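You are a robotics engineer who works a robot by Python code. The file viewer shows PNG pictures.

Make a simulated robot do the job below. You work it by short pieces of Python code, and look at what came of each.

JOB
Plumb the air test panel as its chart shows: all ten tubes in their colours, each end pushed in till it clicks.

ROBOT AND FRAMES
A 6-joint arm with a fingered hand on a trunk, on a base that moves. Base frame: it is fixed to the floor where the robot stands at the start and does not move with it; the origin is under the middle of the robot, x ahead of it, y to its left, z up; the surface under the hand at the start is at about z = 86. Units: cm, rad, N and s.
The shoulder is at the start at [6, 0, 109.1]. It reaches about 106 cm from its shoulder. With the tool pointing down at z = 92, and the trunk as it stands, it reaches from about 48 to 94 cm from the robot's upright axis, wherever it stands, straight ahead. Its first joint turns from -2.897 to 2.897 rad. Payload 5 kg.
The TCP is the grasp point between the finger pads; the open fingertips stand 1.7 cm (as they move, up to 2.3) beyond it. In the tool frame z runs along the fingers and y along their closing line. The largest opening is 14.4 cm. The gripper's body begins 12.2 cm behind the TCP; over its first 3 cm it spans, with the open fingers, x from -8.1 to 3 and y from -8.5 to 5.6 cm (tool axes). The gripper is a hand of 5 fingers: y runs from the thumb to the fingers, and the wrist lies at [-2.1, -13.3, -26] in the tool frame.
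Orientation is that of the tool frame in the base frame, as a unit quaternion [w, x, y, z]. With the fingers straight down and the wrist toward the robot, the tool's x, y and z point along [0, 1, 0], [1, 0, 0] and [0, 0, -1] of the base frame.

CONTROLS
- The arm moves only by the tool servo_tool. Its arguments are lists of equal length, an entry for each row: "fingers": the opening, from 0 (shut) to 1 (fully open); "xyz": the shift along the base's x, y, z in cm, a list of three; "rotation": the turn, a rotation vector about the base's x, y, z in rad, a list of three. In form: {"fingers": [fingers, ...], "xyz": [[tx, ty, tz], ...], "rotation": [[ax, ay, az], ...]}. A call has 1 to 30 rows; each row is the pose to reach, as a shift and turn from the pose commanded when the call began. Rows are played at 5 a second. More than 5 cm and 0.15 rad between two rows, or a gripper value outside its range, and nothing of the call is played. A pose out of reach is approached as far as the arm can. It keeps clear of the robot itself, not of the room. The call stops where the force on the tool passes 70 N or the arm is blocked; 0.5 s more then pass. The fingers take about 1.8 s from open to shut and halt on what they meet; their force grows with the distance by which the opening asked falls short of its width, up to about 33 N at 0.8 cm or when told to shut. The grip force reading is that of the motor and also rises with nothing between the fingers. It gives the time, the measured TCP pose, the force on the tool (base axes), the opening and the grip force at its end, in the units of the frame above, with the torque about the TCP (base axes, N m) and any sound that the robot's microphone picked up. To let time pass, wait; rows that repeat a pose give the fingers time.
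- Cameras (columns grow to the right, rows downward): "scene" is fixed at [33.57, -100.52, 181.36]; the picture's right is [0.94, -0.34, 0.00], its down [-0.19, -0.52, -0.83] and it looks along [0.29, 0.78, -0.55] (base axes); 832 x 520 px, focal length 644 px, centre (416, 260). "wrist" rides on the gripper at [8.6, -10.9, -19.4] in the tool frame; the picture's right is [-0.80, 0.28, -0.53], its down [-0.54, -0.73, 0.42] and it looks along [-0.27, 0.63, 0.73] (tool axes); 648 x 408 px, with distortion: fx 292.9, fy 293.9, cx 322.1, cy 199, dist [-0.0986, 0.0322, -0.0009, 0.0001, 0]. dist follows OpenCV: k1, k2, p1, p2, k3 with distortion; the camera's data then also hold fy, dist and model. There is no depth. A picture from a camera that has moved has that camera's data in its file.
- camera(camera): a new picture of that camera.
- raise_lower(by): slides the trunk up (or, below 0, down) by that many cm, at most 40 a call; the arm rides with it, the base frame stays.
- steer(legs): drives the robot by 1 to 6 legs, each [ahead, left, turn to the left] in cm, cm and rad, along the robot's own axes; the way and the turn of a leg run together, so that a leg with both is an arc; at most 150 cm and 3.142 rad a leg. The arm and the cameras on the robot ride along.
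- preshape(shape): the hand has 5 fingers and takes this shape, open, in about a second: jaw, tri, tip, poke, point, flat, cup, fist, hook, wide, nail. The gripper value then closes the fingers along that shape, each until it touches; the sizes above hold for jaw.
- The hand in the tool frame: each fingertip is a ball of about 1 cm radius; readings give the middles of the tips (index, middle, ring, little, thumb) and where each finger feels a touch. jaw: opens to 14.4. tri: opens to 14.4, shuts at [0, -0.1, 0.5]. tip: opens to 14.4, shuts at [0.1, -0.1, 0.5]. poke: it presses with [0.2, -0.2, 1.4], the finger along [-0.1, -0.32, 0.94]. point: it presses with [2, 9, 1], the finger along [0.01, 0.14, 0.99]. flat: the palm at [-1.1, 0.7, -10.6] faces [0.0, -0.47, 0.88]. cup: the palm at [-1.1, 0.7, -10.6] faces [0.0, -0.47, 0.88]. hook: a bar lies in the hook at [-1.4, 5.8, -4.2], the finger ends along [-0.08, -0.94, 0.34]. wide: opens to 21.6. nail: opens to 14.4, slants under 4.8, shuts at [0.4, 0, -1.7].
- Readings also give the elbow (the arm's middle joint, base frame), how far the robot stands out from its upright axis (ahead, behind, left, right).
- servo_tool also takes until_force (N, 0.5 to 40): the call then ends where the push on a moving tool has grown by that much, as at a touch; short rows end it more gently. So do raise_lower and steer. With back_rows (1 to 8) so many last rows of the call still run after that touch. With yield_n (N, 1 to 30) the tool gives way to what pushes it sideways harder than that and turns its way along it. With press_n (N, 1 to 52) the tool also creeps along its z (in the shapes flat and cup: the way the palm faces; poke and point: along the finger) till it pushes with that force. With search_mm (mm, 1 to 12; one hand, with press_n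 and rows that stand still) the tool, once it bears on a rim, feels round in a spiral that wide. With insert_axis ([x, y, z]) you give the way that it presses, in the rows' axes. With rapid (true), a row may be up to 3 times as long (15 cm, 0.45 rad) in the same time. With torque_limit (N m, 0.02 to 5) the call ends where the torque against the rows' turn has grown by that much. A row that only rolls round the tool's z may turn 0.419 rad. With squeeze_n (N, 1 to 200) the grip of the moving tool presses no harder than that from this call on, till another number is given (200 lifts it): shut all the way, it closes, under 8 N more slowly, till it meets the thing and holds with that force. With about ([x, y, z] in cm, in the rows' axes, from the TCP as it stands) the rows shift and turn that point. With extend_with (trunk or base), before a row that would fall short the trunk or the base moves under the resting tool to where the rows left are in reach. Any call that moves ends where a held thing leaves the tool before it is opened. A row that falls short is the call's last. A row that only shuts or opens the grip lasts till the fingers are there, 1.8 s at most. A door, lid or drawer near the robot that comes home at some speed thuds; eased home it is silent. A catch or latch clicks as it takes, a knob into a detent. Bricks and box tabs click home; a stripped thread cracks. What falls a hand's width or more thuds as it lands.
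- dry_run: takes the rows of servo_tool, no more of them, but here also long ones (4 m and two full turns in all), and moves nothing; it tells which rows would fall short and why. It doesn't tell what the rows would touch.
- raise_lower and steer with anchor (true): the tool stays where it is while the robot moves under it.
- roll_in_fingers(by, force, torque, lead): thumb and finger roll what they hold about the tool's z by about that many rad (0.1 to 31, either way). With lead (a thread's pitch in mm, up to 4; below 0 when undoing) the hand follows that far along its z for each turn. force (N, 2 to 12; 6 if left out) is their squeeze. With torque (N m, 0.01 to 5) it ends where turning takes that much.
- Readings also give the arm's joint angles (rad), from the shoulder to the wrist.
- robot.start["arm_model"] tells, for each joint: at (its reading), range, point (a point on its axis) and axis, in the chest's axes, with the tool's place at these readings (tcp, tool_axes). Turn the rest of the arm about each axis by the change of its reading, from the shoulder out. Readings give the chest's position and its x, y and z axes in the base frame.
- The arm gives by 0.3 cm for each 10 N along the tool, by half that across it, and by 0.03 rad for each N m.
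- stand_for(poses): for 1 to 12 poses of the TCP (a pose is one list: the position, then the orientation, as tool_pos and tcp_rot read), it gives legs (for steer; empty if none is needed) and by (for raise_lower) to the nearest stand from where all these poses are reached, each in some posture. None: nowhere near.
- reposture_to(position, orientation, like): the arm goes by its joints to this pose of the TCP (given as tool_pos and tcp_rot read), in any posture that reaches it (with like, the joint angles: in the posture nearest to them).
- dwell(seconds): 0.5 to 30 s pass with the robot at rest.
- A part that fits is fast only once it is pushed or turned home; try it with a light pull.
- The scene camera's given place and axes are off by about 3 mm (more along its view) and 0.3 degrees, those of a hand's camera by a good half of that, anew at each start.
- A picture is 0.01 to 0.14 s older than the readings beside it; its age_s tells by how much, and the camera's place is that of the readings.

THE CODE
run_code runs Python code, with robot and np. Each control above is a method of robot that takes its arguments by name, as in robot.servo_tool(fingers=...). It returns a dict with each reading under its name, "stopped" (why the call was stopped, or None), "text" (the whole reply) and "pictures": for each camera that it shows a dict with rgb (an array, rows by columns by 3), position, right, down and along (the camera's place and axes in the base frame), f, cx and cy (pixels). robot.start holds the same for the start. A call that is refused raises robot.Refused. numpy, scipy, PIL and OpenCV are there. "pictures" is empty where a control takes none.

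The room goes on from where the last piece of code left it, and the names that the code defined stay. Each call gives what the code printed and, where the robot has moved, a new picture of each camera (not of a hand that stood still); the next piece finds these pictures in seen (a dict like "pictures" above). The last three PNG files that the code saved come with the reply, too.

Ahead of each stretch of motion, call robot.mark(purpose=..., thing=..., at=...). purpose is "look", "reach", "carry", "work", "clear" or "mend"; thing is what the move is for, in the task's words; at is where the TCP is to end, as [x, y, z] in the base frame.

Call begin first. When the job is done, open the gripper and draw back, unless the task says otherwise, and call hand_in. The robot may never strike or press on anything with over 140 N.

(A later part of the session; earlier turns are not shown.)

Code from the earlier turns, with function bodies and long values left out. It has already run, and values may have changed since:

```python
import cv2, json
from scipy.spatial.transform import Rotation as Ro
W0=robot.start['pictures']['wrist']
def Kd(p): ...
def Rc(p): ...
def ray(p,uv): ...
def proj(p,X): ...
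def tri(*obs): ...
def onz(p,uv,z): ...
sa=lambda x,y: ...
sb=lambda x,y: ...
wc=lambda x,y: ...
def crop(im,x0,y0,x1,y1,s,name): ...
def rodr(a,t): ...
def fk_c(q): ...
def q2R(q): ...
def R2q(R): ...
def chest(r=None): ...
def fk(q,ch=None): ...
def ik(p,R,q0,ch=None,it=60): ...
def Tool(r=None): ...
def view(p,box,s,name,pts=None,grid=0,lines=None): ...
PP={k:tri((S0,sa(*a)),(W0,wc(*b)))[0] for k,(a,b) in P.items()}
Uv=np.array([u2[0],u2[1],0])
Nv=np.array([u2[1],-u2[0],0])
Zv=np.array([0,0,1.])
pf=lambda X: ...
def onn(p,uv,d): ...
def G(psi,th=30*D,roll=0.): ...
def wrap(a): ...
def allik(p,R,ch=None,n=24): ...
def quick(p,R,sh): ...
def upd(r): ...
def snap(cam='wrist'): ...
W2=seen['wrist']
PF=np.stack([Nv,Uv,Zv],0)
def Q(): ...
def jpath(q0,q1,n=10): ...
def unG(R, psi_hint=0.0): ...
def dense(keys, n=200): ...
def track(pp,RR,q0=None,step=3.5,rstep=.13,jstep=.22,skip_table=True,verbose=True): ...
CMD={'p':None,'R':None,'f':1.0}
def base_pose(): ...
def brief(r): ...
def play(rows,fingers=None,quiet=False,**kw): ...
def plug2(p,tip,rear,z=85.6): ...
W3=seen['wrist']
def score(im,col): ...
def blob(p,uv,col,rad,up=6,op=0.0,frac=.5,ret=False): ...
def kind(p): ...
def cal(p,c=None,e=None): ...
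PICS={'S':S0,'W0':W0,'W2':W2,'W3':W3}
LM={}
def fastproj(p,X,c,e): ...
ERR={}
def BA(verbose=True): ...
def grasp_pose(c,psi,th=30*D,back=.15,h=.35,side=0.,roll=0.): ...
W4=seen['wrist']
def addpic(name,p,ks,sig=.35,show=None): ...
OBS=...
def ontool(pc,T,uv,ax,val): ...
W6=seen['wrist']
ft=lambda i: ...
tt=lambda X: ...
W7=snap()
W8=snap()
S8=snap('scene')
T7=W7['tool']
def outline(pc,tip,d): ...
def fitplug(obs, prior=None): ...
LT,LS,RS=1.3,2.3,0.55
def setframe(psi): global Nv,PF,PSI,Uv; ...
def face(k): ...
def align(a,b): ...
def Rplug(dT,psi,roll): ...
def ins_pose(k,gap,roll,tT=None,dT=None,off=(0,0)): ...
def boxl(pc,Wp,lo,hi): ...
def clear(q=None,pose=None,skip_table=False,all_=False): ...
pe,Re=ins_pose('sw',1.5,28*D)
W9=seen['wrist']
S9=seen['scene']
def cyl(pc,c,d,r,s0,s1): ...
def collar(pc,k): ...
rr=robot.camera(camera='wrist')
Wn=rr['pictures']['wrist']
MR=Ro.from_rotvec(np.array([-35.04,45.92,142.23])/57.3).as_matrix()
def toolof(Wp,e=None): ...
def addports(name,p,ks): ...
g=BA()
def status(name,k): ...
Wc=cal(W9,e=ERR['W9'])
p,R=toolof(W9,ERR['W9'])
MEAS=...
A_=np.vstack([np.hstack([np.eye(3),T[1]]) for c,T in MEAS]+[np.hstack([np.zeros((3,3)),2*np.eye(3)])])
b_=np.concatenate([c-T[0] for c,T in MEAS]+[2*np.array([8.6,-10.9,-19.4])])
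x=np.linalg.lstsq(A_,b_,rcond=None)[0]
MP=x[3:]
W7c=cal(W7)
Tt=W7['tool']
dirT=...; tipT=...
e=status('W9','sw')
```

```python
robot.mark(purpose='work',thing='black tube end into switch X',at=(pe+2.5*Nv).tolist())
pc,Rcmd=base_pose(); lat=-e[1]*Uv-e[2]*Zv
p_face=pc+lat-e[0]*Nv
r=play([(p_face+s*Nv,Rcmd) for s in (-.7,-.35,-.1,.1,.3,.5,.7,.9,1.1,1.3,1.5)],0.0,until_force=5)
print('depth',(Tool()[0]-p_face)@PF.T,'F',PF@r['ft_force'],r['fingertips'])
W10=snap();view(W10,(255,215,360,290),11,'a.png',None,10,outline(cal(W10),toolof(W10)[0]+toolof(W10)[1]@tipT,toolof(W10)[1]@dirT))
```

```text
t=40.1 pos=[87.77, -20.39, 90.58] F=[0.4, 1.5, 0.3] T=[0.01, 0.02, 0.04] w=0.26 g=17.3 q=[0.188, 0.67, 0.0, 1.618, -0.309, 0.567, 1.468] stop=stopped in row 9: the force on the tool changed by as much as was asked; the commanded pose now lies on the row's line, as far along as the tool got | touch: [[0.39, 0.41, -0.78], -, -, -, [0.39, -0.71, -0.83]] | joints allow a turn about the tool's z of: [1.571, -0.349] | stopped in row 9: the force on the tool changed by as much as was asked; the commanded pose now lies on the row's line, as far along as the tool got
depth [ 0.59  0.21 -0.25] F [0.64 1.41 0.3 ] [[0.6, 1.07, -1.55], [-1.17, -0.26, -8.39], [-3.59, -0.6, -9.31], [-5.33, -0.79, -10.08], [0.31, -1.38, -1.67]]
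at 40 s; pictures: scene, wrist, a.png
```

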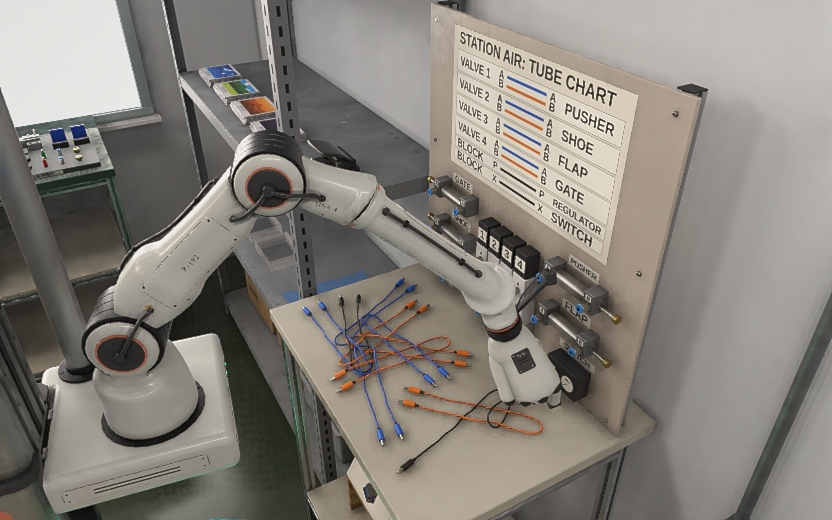

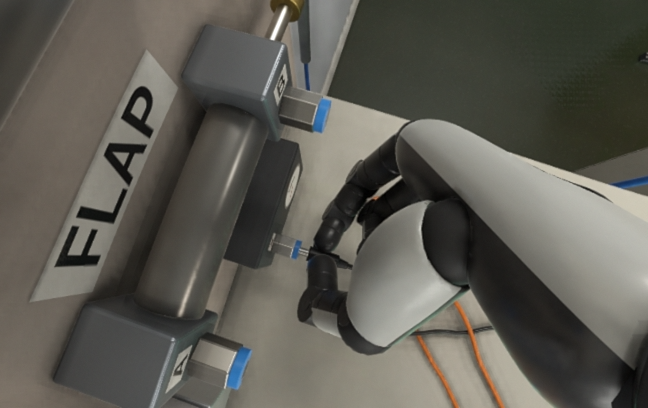

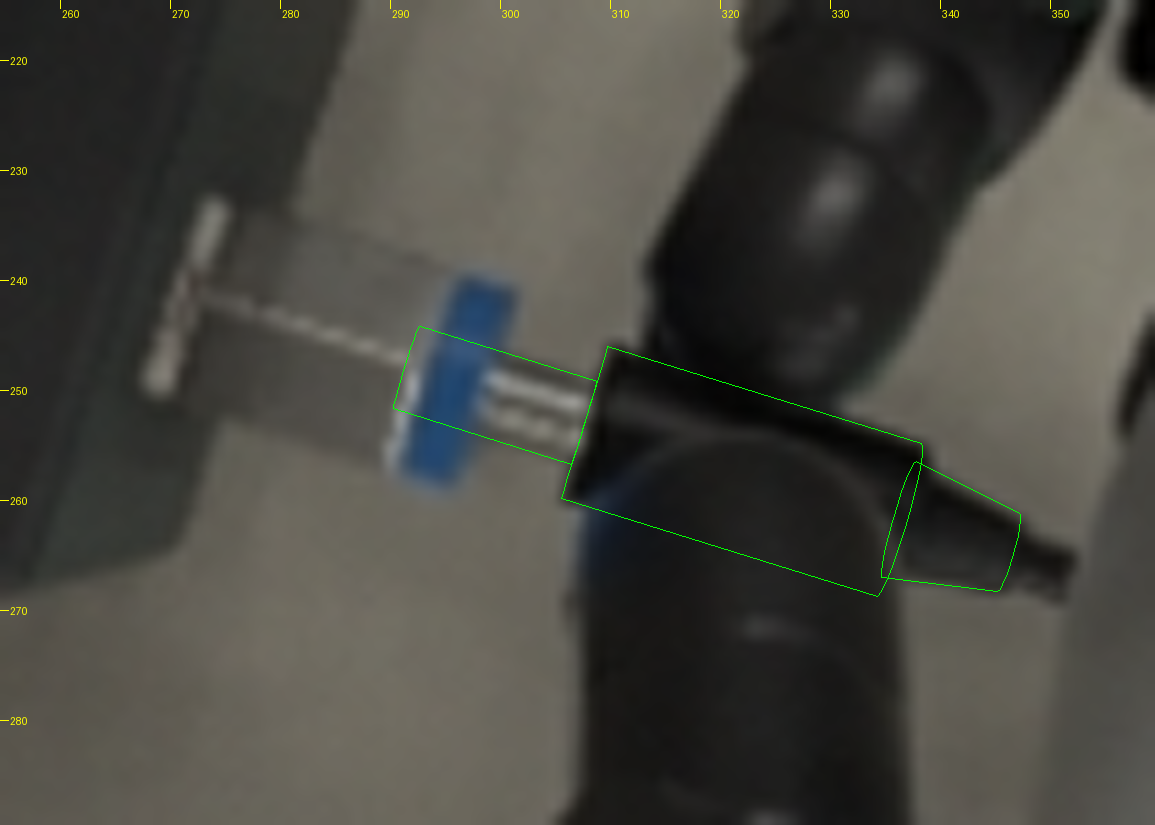

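```python
def relplay(dps,fingers,**kw):
    fs=list(fingers) if hasattr(fingers,'__len__') else [fingers]*len(dps)
    r=upd(robot.servo_tool(fingers=[float(f) for f in fs],xyz=[np.array(d,float).tolist() for d in dps],rotation=[[0,0,0]]*len(dps),**kw))
    CMD['f']=float(fs[-1])
    if r['stopped'] or CMD['p'] is None or 'press_n' in kw: CMD['p']=None;CMD['R']=None
    else: CMD['p']=CMD['p']+np.array(dps[-1])
    print(brief(r));return r
def inview(name='a.png'):
    W=snap();T=toolof(W);view(W,(255,215,360,290),11,name,None,10,outline(cal(W),T[0]+T[1]@tipT,T[1]@dirT));return W
r=relplay([s*Nv for s in np.arange(.15,1.25,.15)],0.0,until_force=16)
print('depth',(Tool()[0]-p_face)@PF.T,'F',PF@r['ft_force'],r['fingertips'])
W11=inview()
```

```text
t=42.0 pos=[88.27, -20.42, 90.72] F=[-15.1, -0.7, 4.5] T=[-0.01, -0.17, 0.01] w=0.43 g=17.7 q=[0.183, 0.688, 0.0, 1.588, -0.314, 0.585, 1.466] stop=None | touch: [[0.08, 0.38, -0.99], -, -, -, [0.12, -0.75, -1.07]] | joints allow a turn about the tool's z of: [1.396, -0.349]
depth [ 1.08  0.1  -0.11] F [-15.01   1.8    4.5 ] [[0.45, 1.07, -1.61], [-1.2, -0.26, -8.27], [-3.65, -0.46, -9.31], [-5.33, -0.79, -10.08], [0.01, -1.39, -1.82]]
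at 42 s; pictures: scene, wrist, a.png
```

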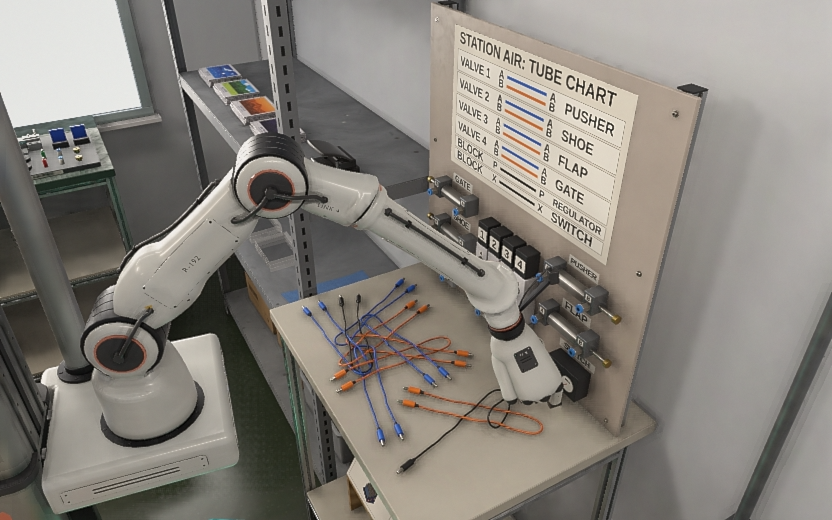

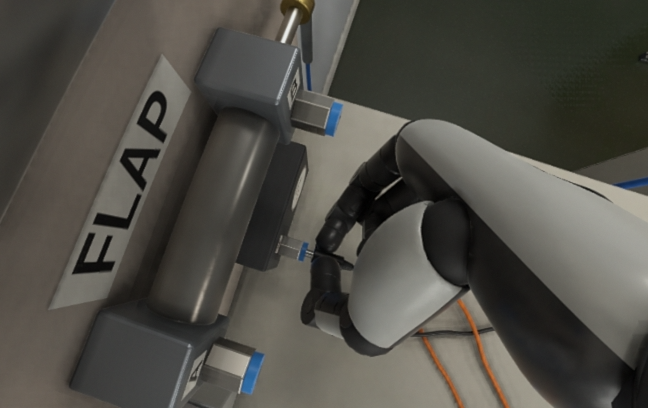

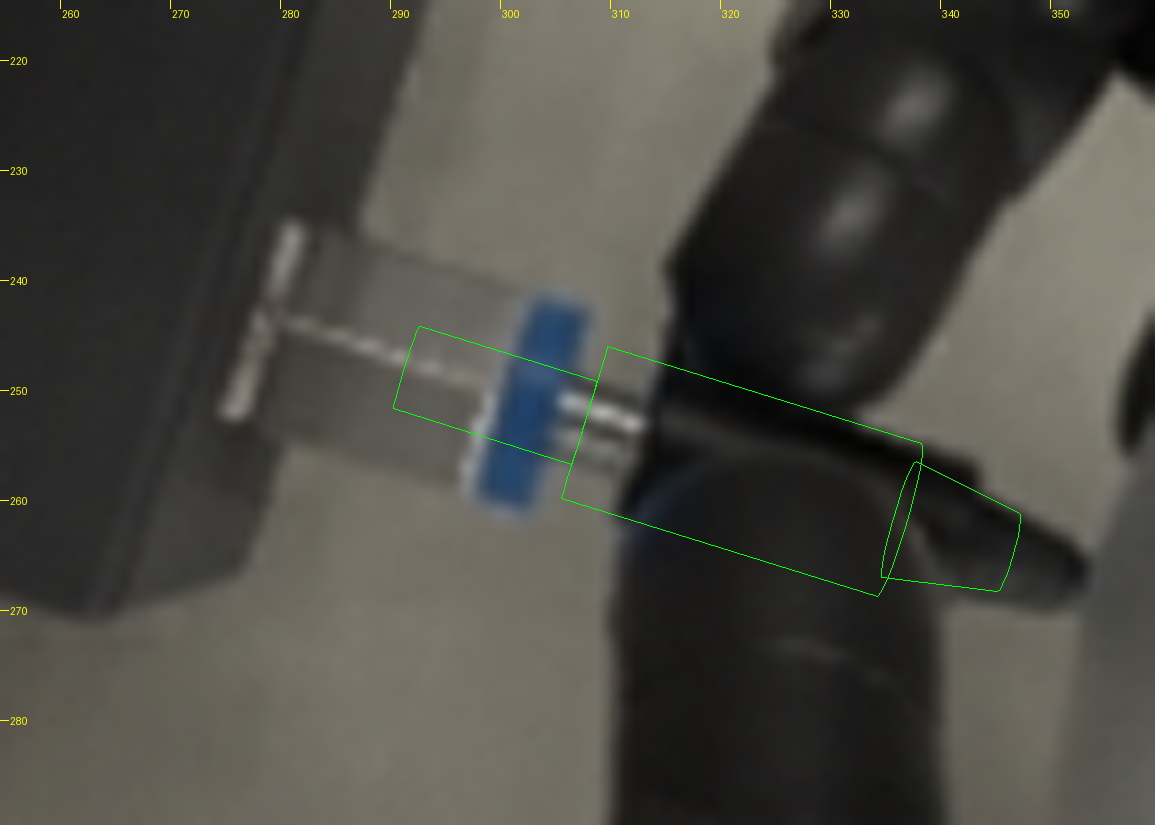

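```python
r=relplay([0*Nv]+[s*Nv+min(s/.45,1)*(.1*Zv+.04*Uv) for s in np.arange(.15,1.0,.15)],0.0,until_force=14,squeeze_n=200)
print('depth',(Tool()[0]-p_face)@PF.T,'F',PF@r['ft_force'],r['fingertips'])
W12=inview()
```

```text
t=44.2 pos=[88.7, -20.28, 90.74] F=[-5.2, -0.3, 2.5] T=[0.02, -0.07, -0.01] w=0.27 g=32.7 q=[0.182, 0.695, 0.0, 1.571, -0.319, 0.604, 1.468] stop=stopped in row 7: the force on the tool changed by as much as was asked; the commanded pose now lies on the row's line, as far along as the tool got | touch: [[0.17, 0.39, -0.95], -, -, -, [0.1, -0.71, -1.09]] | joints allow a turn about the tool's z of: [1.396, -0.349] | stopped in row 7: the force on the tool changed by as much as was asked; the commanded pose now lies on the row's line, as far along as the tool got
depth [ 1.53  0.16 -0.09] F [-5.18  0.56  2.5 ] [[0.45, 1.07, -1.61], [-1.2, -0.26, -8.27], [-3.44, -0.58, -9.34], [-5.21, -0.79, -10.01], [0.01, -1.39, -1.82]]
at 44 s; pictures: scene, wrist, a.png
```

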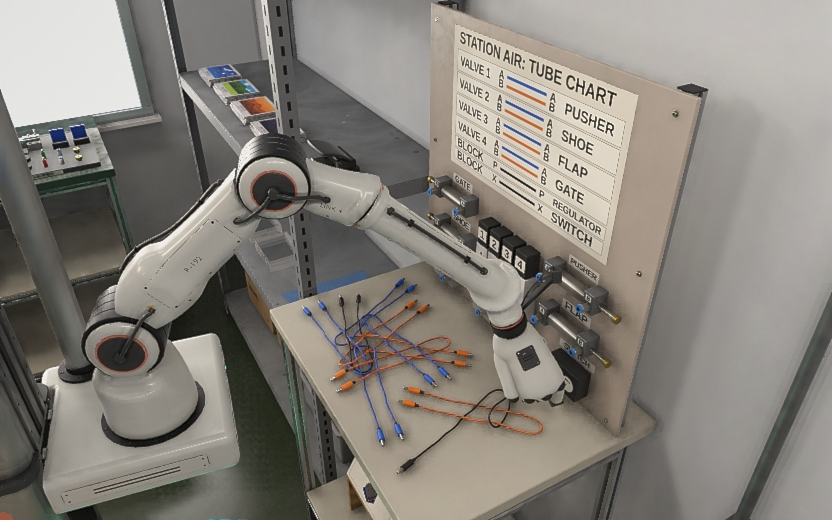

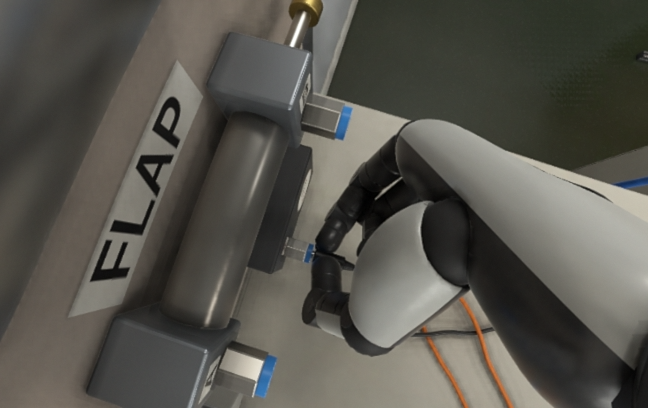

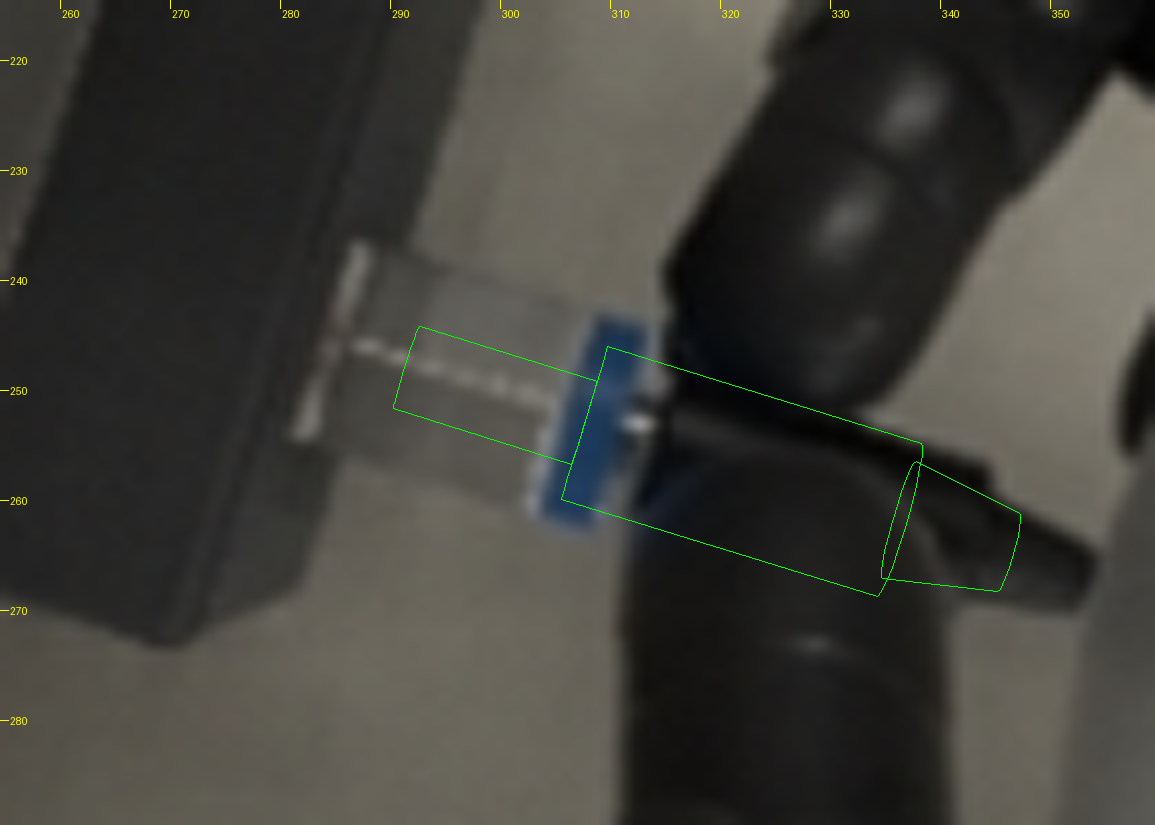

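```python
r=relplay([s*Nv+min(s/.45,1)*(.05*Zv) for s in np.arange(.15,1.0,.15)],0.0,until_force=20)
print(r['text'])
print('depth',(Tool()[0]-p_face)@PF.T,'F',PF@r['ft_force'],r['fingertips'])
W13=inview()
```

```text
t=46.2 pos=[88.71, -20.28, 90.75] F=[-6.4, -0.4, 3.0] T=[0.0, -0.06, -0.01] w=0.28 g=32.6 q=[0.18, 0.691, 0.0, 1.58, -0.325, 0.59, 1.482] stop=stopped in row 6: the force on the tool changed by as much as was asked; the commanded pose now lies on the row's line, as far along as the tool got | touch: [[0.23, 0.37, -1.01], -, -, -, [0.1, -0.6, -1.05]] | joints allow a turn about the tool's z of: [1.396, -0.349] | stopped in row 6: the force on the tool changed by as much as was asked; the commanded pose now lies on the row's line, as far along as the tool got
time_s: 46.2
tool_pos: [88.71, -20.28, 90.75]
tcp_rot: [-0.248, 0.951, 0.006, 0.183]
ft_force: [-6.4, -0.4, 3.0]
wrist_torque: [0.0, -0.06, -0.01]
width: 0.28
grip_force: 32.6
shape: nail
fingertips: [[0.45, 1.07, -1.61], [-1.2, -0.26, -8.27], [-3.44, -0.58, -9.34], [-5.21, -0.79, -10.01], [0.01, -1.39, -1.82]]
touch: [[0.23, 0.37, -1.01], -, -, -, [0.1, -0.6, -1.05]]
joint angles: [0.18, 0.691, 0.0, 1.58, -0.325, 0.59, 1.482]
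elbow: [42.66, -15.08, 141.12]
joints allow a turn about the tool's z of: [1.396, -0.349]
trunk travel left (down, up): [-57.0, 2.0]
robot x, y, heading: [11.77, -9.99, -0.0]
stands out: [78.4, 31.9, 31.9, 31.9]
chest position: [11.91, -10.11, 116.08]
chest axes: [[1.0, 0.0003, -0.0009], [-0.0003, 1.0, 0.0], [0.0009, 0.0, 1.0]]
stopped in row 6: the force on the tool changed by as much as was asked; the commanded pose now lies on the row's line, as far along as the tool got
depth [ 1.54  0.16 -0.08] F [-6.38  0.66  3.  ] [[0.45, 1.07, -1.61], [-1.2, -0.26, -8.27], [-3.44, -0.58, -9.34], [-5.21, -0.79, -10.01], [0.01, -1.39, -1.82]]
at 46 s; pictures: scene, wrist, a.png
```

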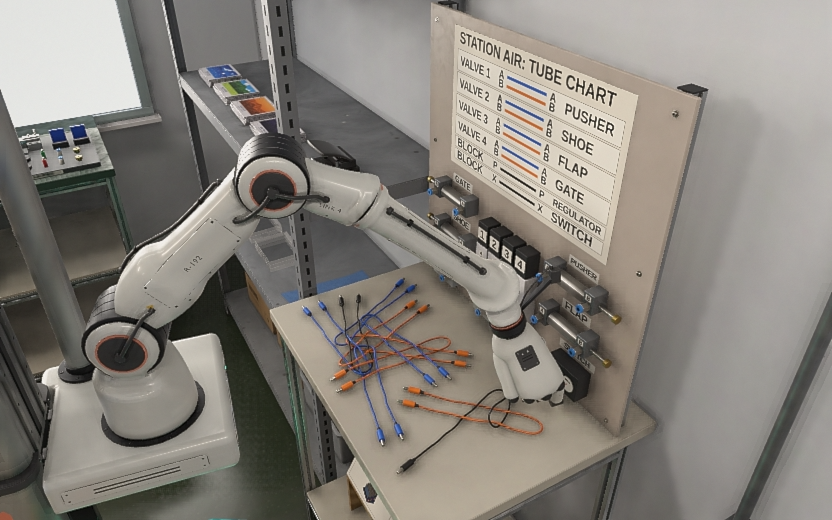

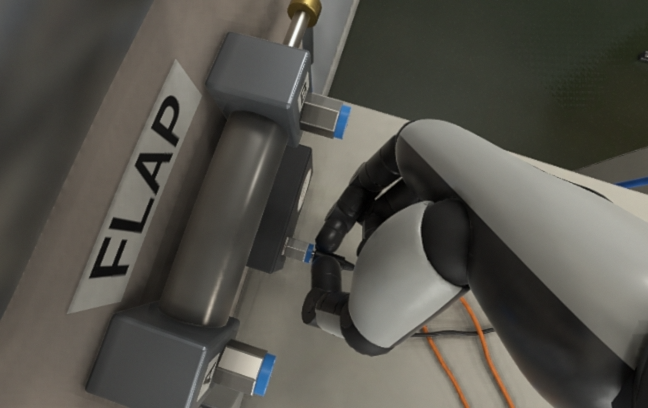

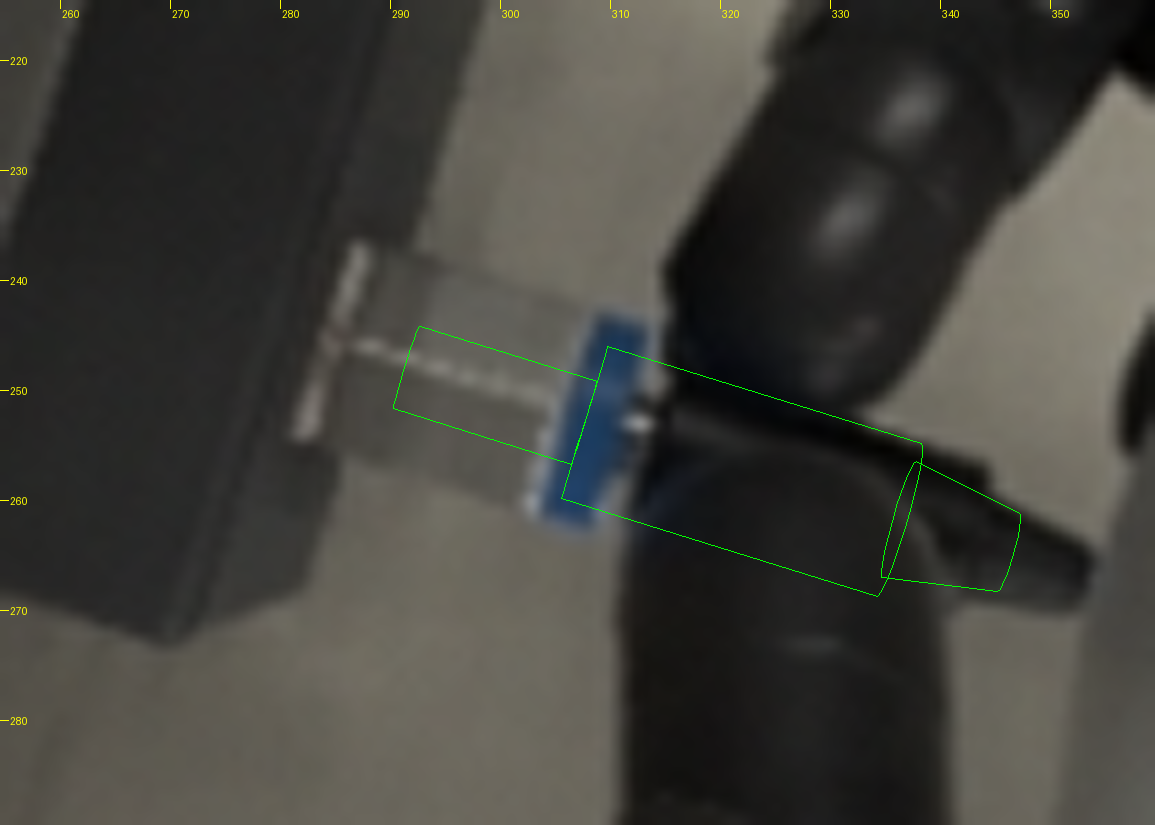

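```python
r=relplay([z*Zv for z in (.05,.1,.15,.15,.15,.15,.15)],0.0,press_n=25,insert_axis=Nv.tolist())
print([k for k in r])
print('depth',(Tool()[0]-p_face)@PF.T,'F',PF@r['ft_force'],r['fingertips'])
W14=inview()
```

```text
t=47.8 pos=[88.72, -20.27, 90.76] F=[-25.0, -1.4, 1.3] T=[0.03, -0.19, -0.12] w=0.29 g=33.3 q=[0.178, 0.7, 0.0, 1.562, -0.328, 0.609, 1.482] stop=None | mean force: [-24.46, -1.18, 1.83] | touch: [[0.39, 0.43, -0.78], -, -, -, [0.1, -0.57, -1.03]] | joints allow a turn about the tool's z of: [1.222, -0.349]
['stopped', 'text', 'time_s', 'tool_pos', 'tcp_rot', 'ft_force', 'mean force', 'wrist_torque', 'width', 'grip_force', 'shape', 'fingertips', 'touch', 'joint angles', 'elbow', "joints allow a turn about the tool's z of", 'trunk travel left (down, up)', 'robot x, y, heading', 'stands out', 'chest position', 'chest axes', 'pictures']
depth [ 1.55  0.17 -0.07] F [-24.89   2.74   1.3 ] [[0.45, 1.07, -1.61], [-1.2, -0.26, -8.27], [-3.44, -0.58, -9.34], [-5.21, -0.79, -10.01], [0.01, -1.39, -1.82]]
at 48 s; pictures: scene, wrist, a.png
```

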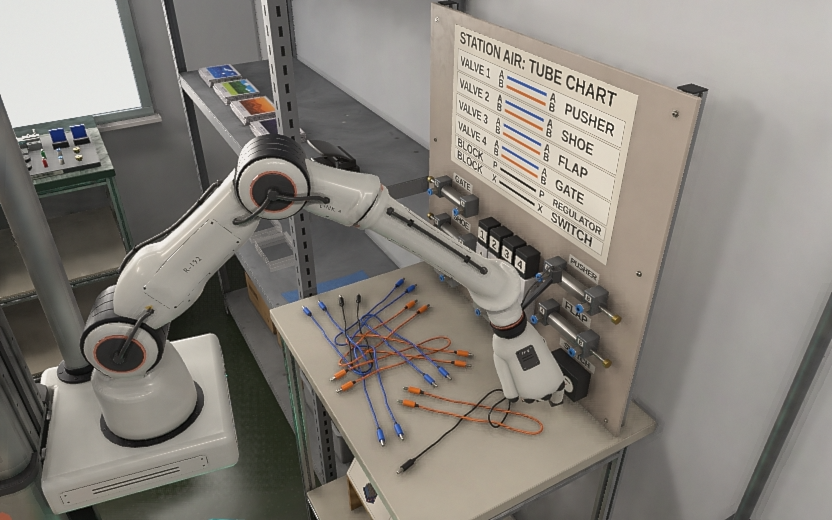

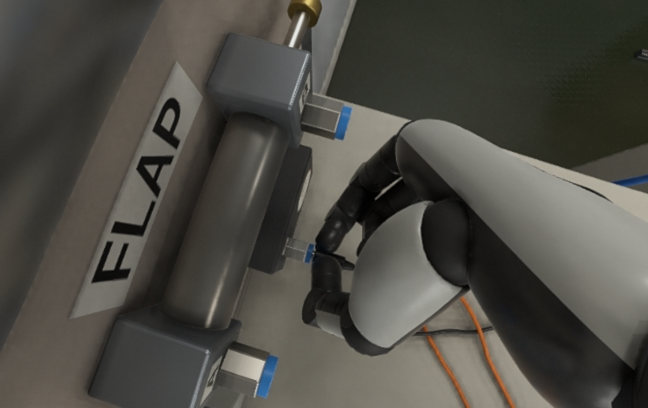

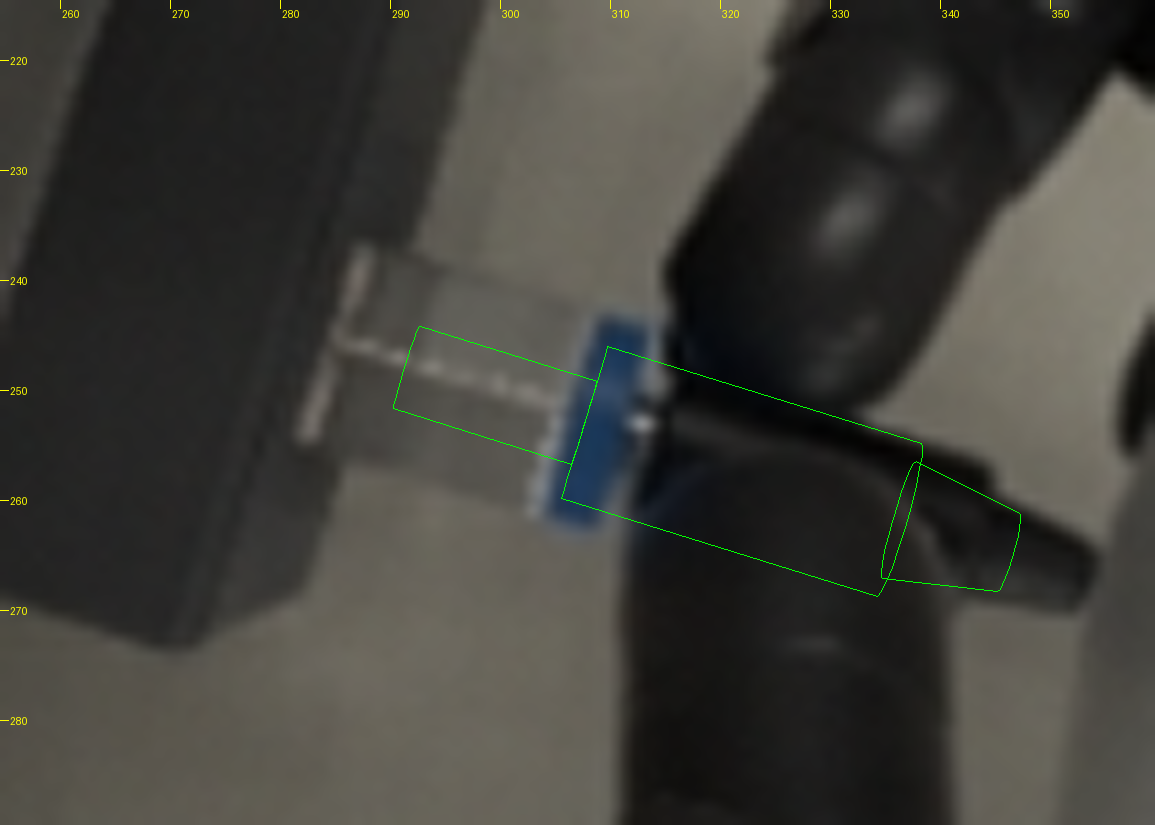

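```python
r=relplay([-s*Nv-s*.2*Zv for s in (.2,.4,.5)],0.0)
print('depth',(Tool()[0]-p_face)@PF.T,'F',PF@r['ft_force'])
r=relplay([-s*Nv for s in (.1,.2,.3,.4,.4)],0.0,until_force=10)
print('depth',(Tool()[0]-p_face)@PF.T,'F',PF@r['ft_force'],r['fingertips'])
W15=inview()
```

```text
t=48.5 pos=[88.72, -20.27, 90.76] F=[-14.9, -1.6, 0.3] T=[-0.01, -0.09, -0.06] w=0.28 g=33.4 q=[0.18, 0.695, 0.0, 1.573, -0.326, 0.599, 1.482] stop=None | touch: [[0.42, 0.38, -0.9], -, -, -, [0.04, -0.62, -1.15]] | joints allow a turn about the tool's z of: [1.396, -0.349]
depth [ 1.55  0.17 -0.07] F [-14.96   0.88   0.3 ]
t=49.7 pos=[88.71, -20.28, 90.76] F=[-7.0, 0.2, 0.7] T=[0.04, -0.06, -0.01] w=0.29 g=33.2 q=[0.18, 0.691, 0.0, 1.576, -0.325, 0.595, 1.48] stop=None | touch: [[0.28, 0.39, -0.93], -, -, -, [0.07, -0.63, -1.12]] | joints allow a turn about the tool's z of: [1.396, -0.349]
depth [ 1.54  0.16 -0.07] F [-6.87  1.35  0.7 ] [[0.45, 1.07, -1.61], [-1.2, -0.26, -8.27], [-3.44, -0.58, -9.34], [-5.21, -0.79, -10.01], [0.01, -1.39, -1.82]]
at 50 s; pictures: scene, wrist, a.png
```

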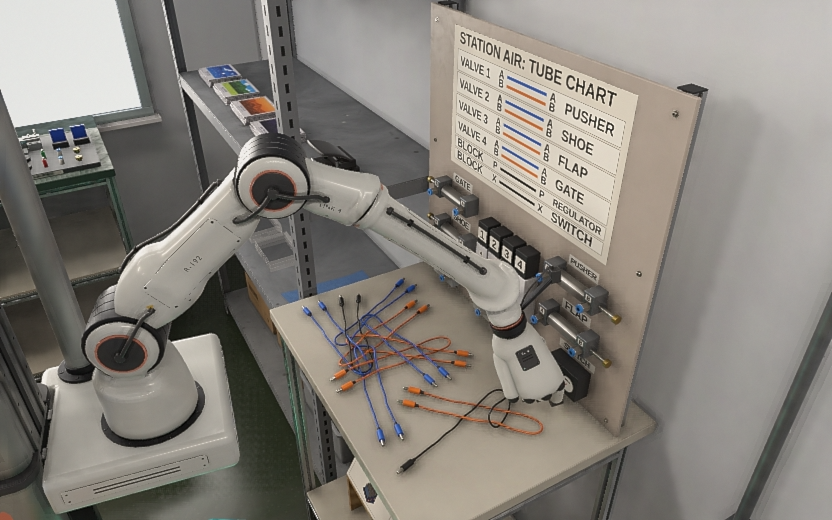

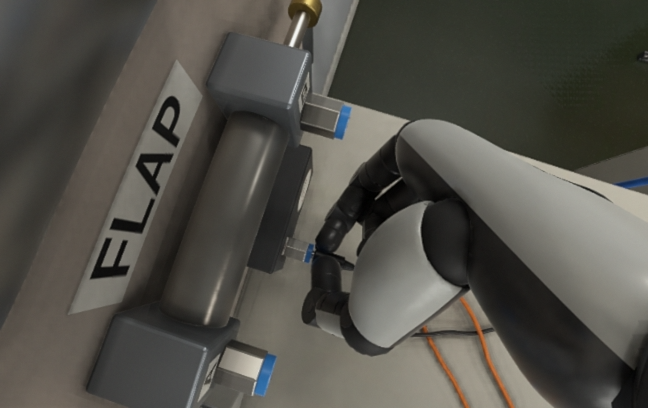

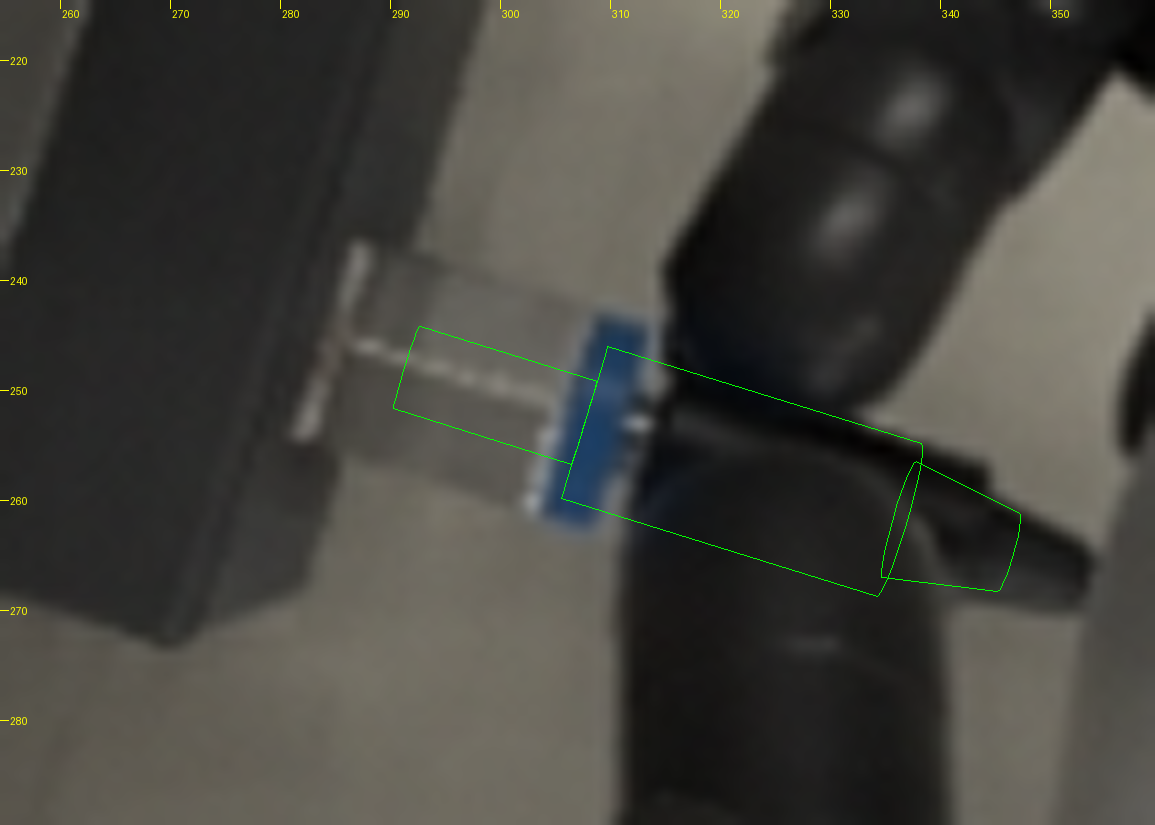

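```python
r=relplay([-s*Nv for s in (.25,.5,.7,.8,.8)],0.0)
print('depth',(Tool()[0]-p_face)@PF.T,'F',PF@r['ft_force'],r['fingertips'])
W15=inview()
```

```text
t=51.0 pos=[88.37, -20.44, 90.82] F=[8.7, 2.1, -3.7] T=[0.0, 0.15, 0.03] w=0.08 g=33.0 q=[0.182, 0.679, 0.0, 1.595, -0.323, 0.585, 1.478] stop=None | touch: [[0.68, 0.51, -0.91], -, -, -, [0.28, -0.6, -0.92]] | joints allow a turn about the tool's z of: [1.571, -0.349]
depth [ 1.18  0.06 -0.01] F [ 8.93  0.64 -3.7 ] [[0.62, 1.14, -1.48], [-1.2, -0.26, -8.27], [-3.44, -0.58, -9.34], [-5.29, -0.83, -10.05], [0.19, -1.34, -1.71]]
at 51 s; pictures: scene, wrist, a.png
```

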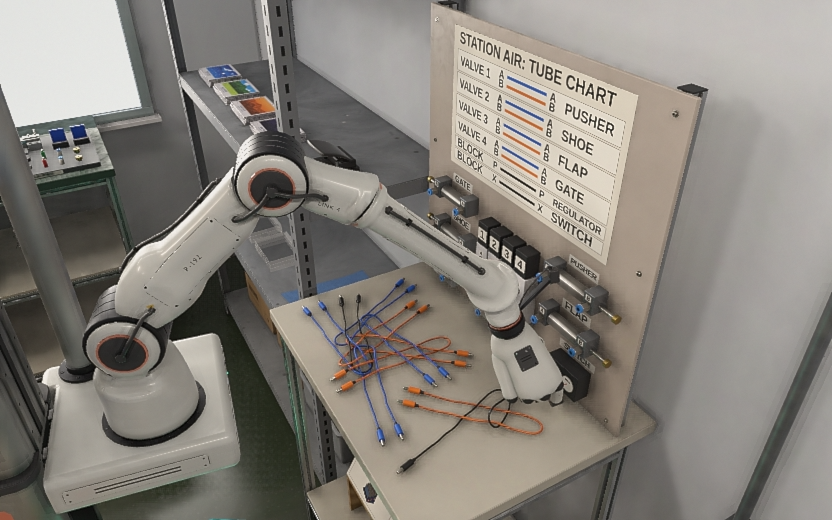

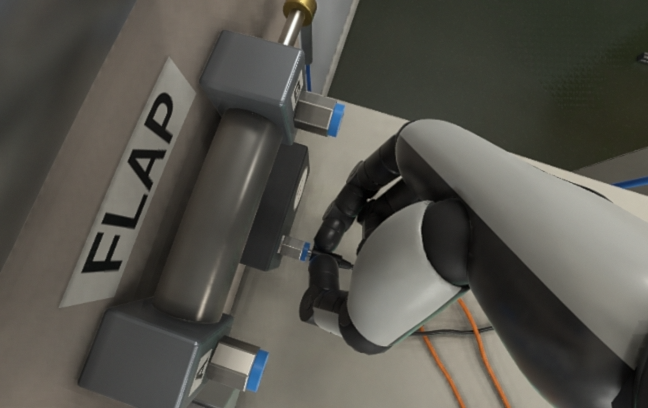

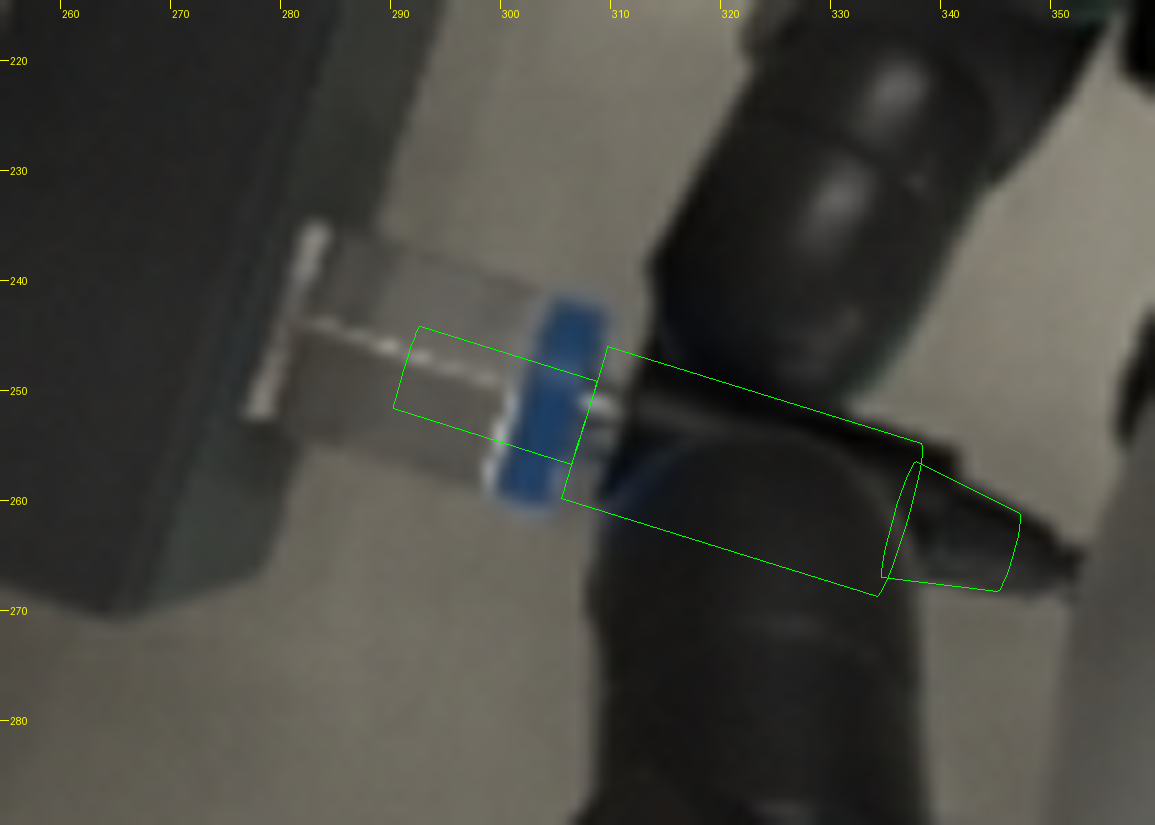

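```python
r=relplay([s*Nv+s*.2*Zv for s in (.25,.45,.45)],0.0)
print('depth',(Tool()[0]-p_face)@PF.T,'F',PF@r['ft_force'],r['fingertips'])
W16=inview()
def gapprof(W,k):
    pc=cal(W); b=blob(W,proj(pc,LM[k]),'blue',8,up=4); uv0=proj(pc,LM[k]); sh=b[0]-uv0
    ss=np.arange(-.6,1.0,.05); out=[]
    P0,R0=toolof(W); v=np.cross(Nv,LM[k]-pc['position']);v/=np.linalg.norm(v)
    for s in ss:
        uv=proj(pc,[LM[k]-s*Nv+a*v for a in(-.45,-.4,.4,.45)])+sh
        out.append(cv2.remap(W['rgb'].astype(np.float32),uv[:,:1].astype(np.float32),uv[:,1:].astype(np.float32),cv2.INTER_CUBIC).mean((0,1)))
    return ss,np.array(out)
for n,W in dict(W13=W13,W14=W14,pull=W15,now=W16).items():
    ss,o=gapprof(W,'sw');print(n,o[14:26,0].round())
print(ss[14:26])
```

```text
t=51.7 pos=[88.4, -20.45, 90.82] F=[-0.5, 2.1, -2.8] T=[0.0, 0.08, -0.02] w=0.1 g=33.1 q=[0.182, 0.684, 0.0, 1.587, -0.323, 0.593, 1.475] stop=None | touch: [[0.62, 0.48, -0.93], -, -, -, [0.4, -0.62, -0.89]] | joints allow a turn about the tool's z of: [1.396, -0.349]
depth [ 1.21  0.04 -0.01] F [-0.15  2.15 -2.8 ] [[0.62, 1.14, -1.48], [-1.2, -0.26, -8.27], [-3.44, -0.58, -9.34], [-5.29, -0.77, -9.96], [0.19, -1.34, -1.71]]
W13 [ 39.  53.  79. 100. 105.  89.  57.  31.  18.  18.  17.  15.]
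W14 [36. 53. 74. 90. 87. 68. 40. 18. 14. 14. 14. 13.]
pull [42. 57. 70. 85. 95. 98. 92. 73. 42. 21. 18. 20.]
now [35. 45. 61. 78. 87. 91. 83. 63. 36. 19. 19. 20.]
[0.1  0.15 0.2  0.25 0.3  0.35 0.4  0.45 0.5  0.55 0.6  0.65]
at 52 s; pictures: scene, wrist, a.png
```

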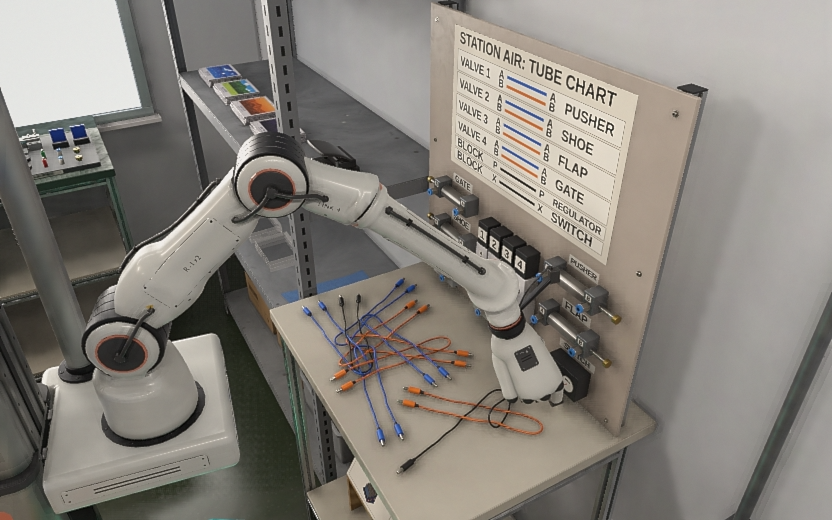

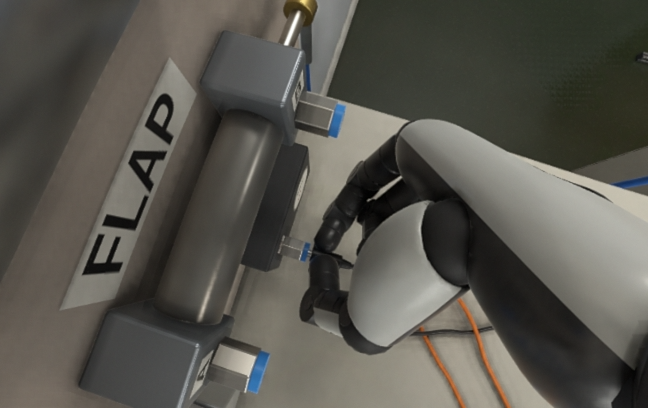

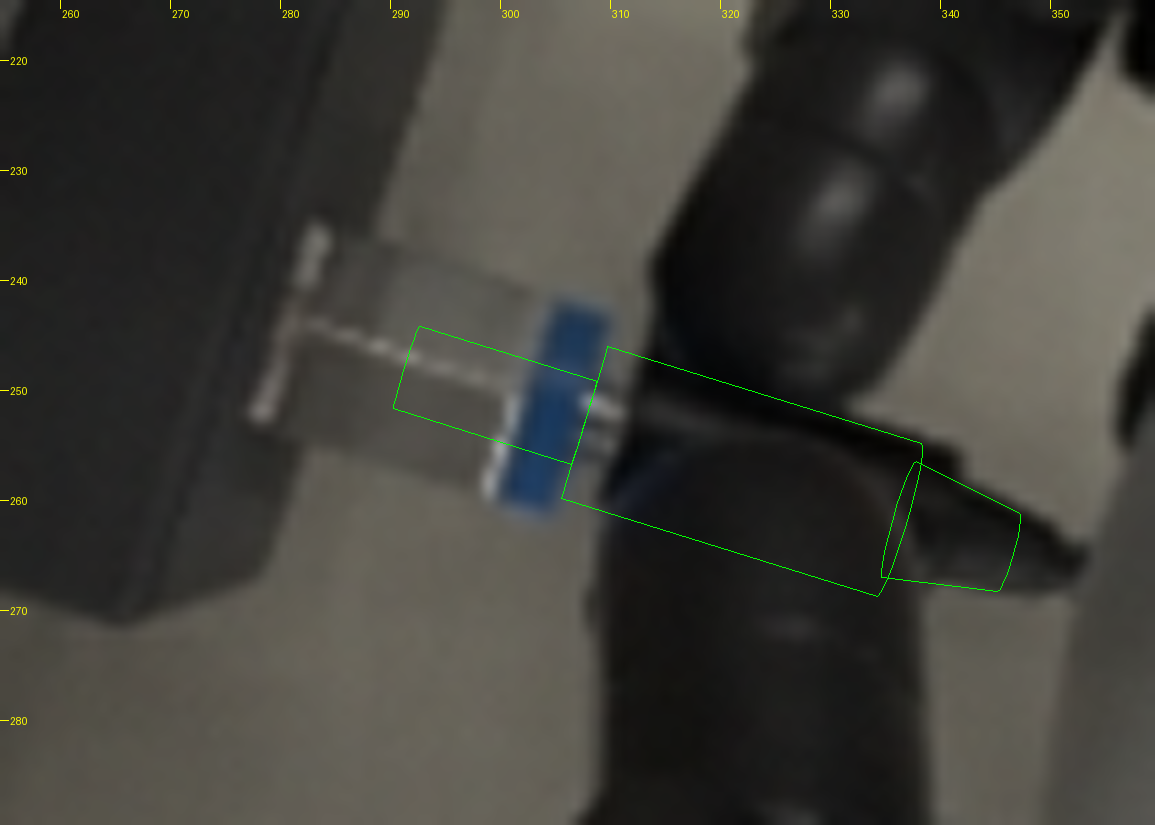

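```python
r=relplay([s*Nv+.05*Uv for s in (.25,.5,.7,.7)],0.0)
print('F',PF@r['ft_force']); W17=snap()
r=relplay([0*Nv]*8,0.0,press_n=36,insert_axis=Nv.tolist())
print('depth',(Tool()[0]-p_face)@PF.T,'F',PF@r['ft_force'],r['fingertips'])
W18=inview()
for n,W in dict(W17=W17,W18=W18).items():
    ss,o=gapprof(W,'sw');print(n,o[14:26,0].round())
```

```text
t=52.7 pos=[88.64, -20.43, 90.81] F=[-14.9, 0.8, 0.3] T=[-0.02, -0.07, -0.05] w=0.11 g=32.6 q=[0.18, 0.693, 0.0, 1.573, -0.326, 0.602, 1.48] stop=None | touch: [[0.36, 0.58, -0.82], -, -, -, [0.2, -0.61, -0.77]] | joints allow a turn about the tool's z of: [1.396, -0.349]
F [-14.56   3.24   0.3 ]
t=54.5 pos=[88.74, -20.31, 90.82] F=[-34.4, -3.5, 0.3] T=[0.0, -0.26, -0.22] w=0.23 g=32.8 q=[0.178, 0.702, 0.0, 1.56, -0.332, 0.613, 1.487] stop=None | mean force: [-32.23, -2.22, 2.18] | touch: [[0.63, 0.45, -0.75], -, -, -, [0.15, -0.63, -1.1]] | joints allow a turn about the tool's z of: [1.222, -0.349]
depth [ 1.56  0.13 -0.01] F [-34.51   2.21   0.3 ] [[0.46, 1.13, -1.58], [-1.2, -0.26, -8.27], [-3.44, -0.58, -9.34], [-5.29, -0.77, -9.96], [0.04, -1.34, -1.8]]
W17 [36. 43. 57. 70. 78. 71. 51. 33. 26. 26. 24. 20.]
W18 [34. 44. 64. 78. 76. 55. 30. 16. 16. 17. 15. 14.]
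at 55 s; pictures: scene, wrist, a.png
```

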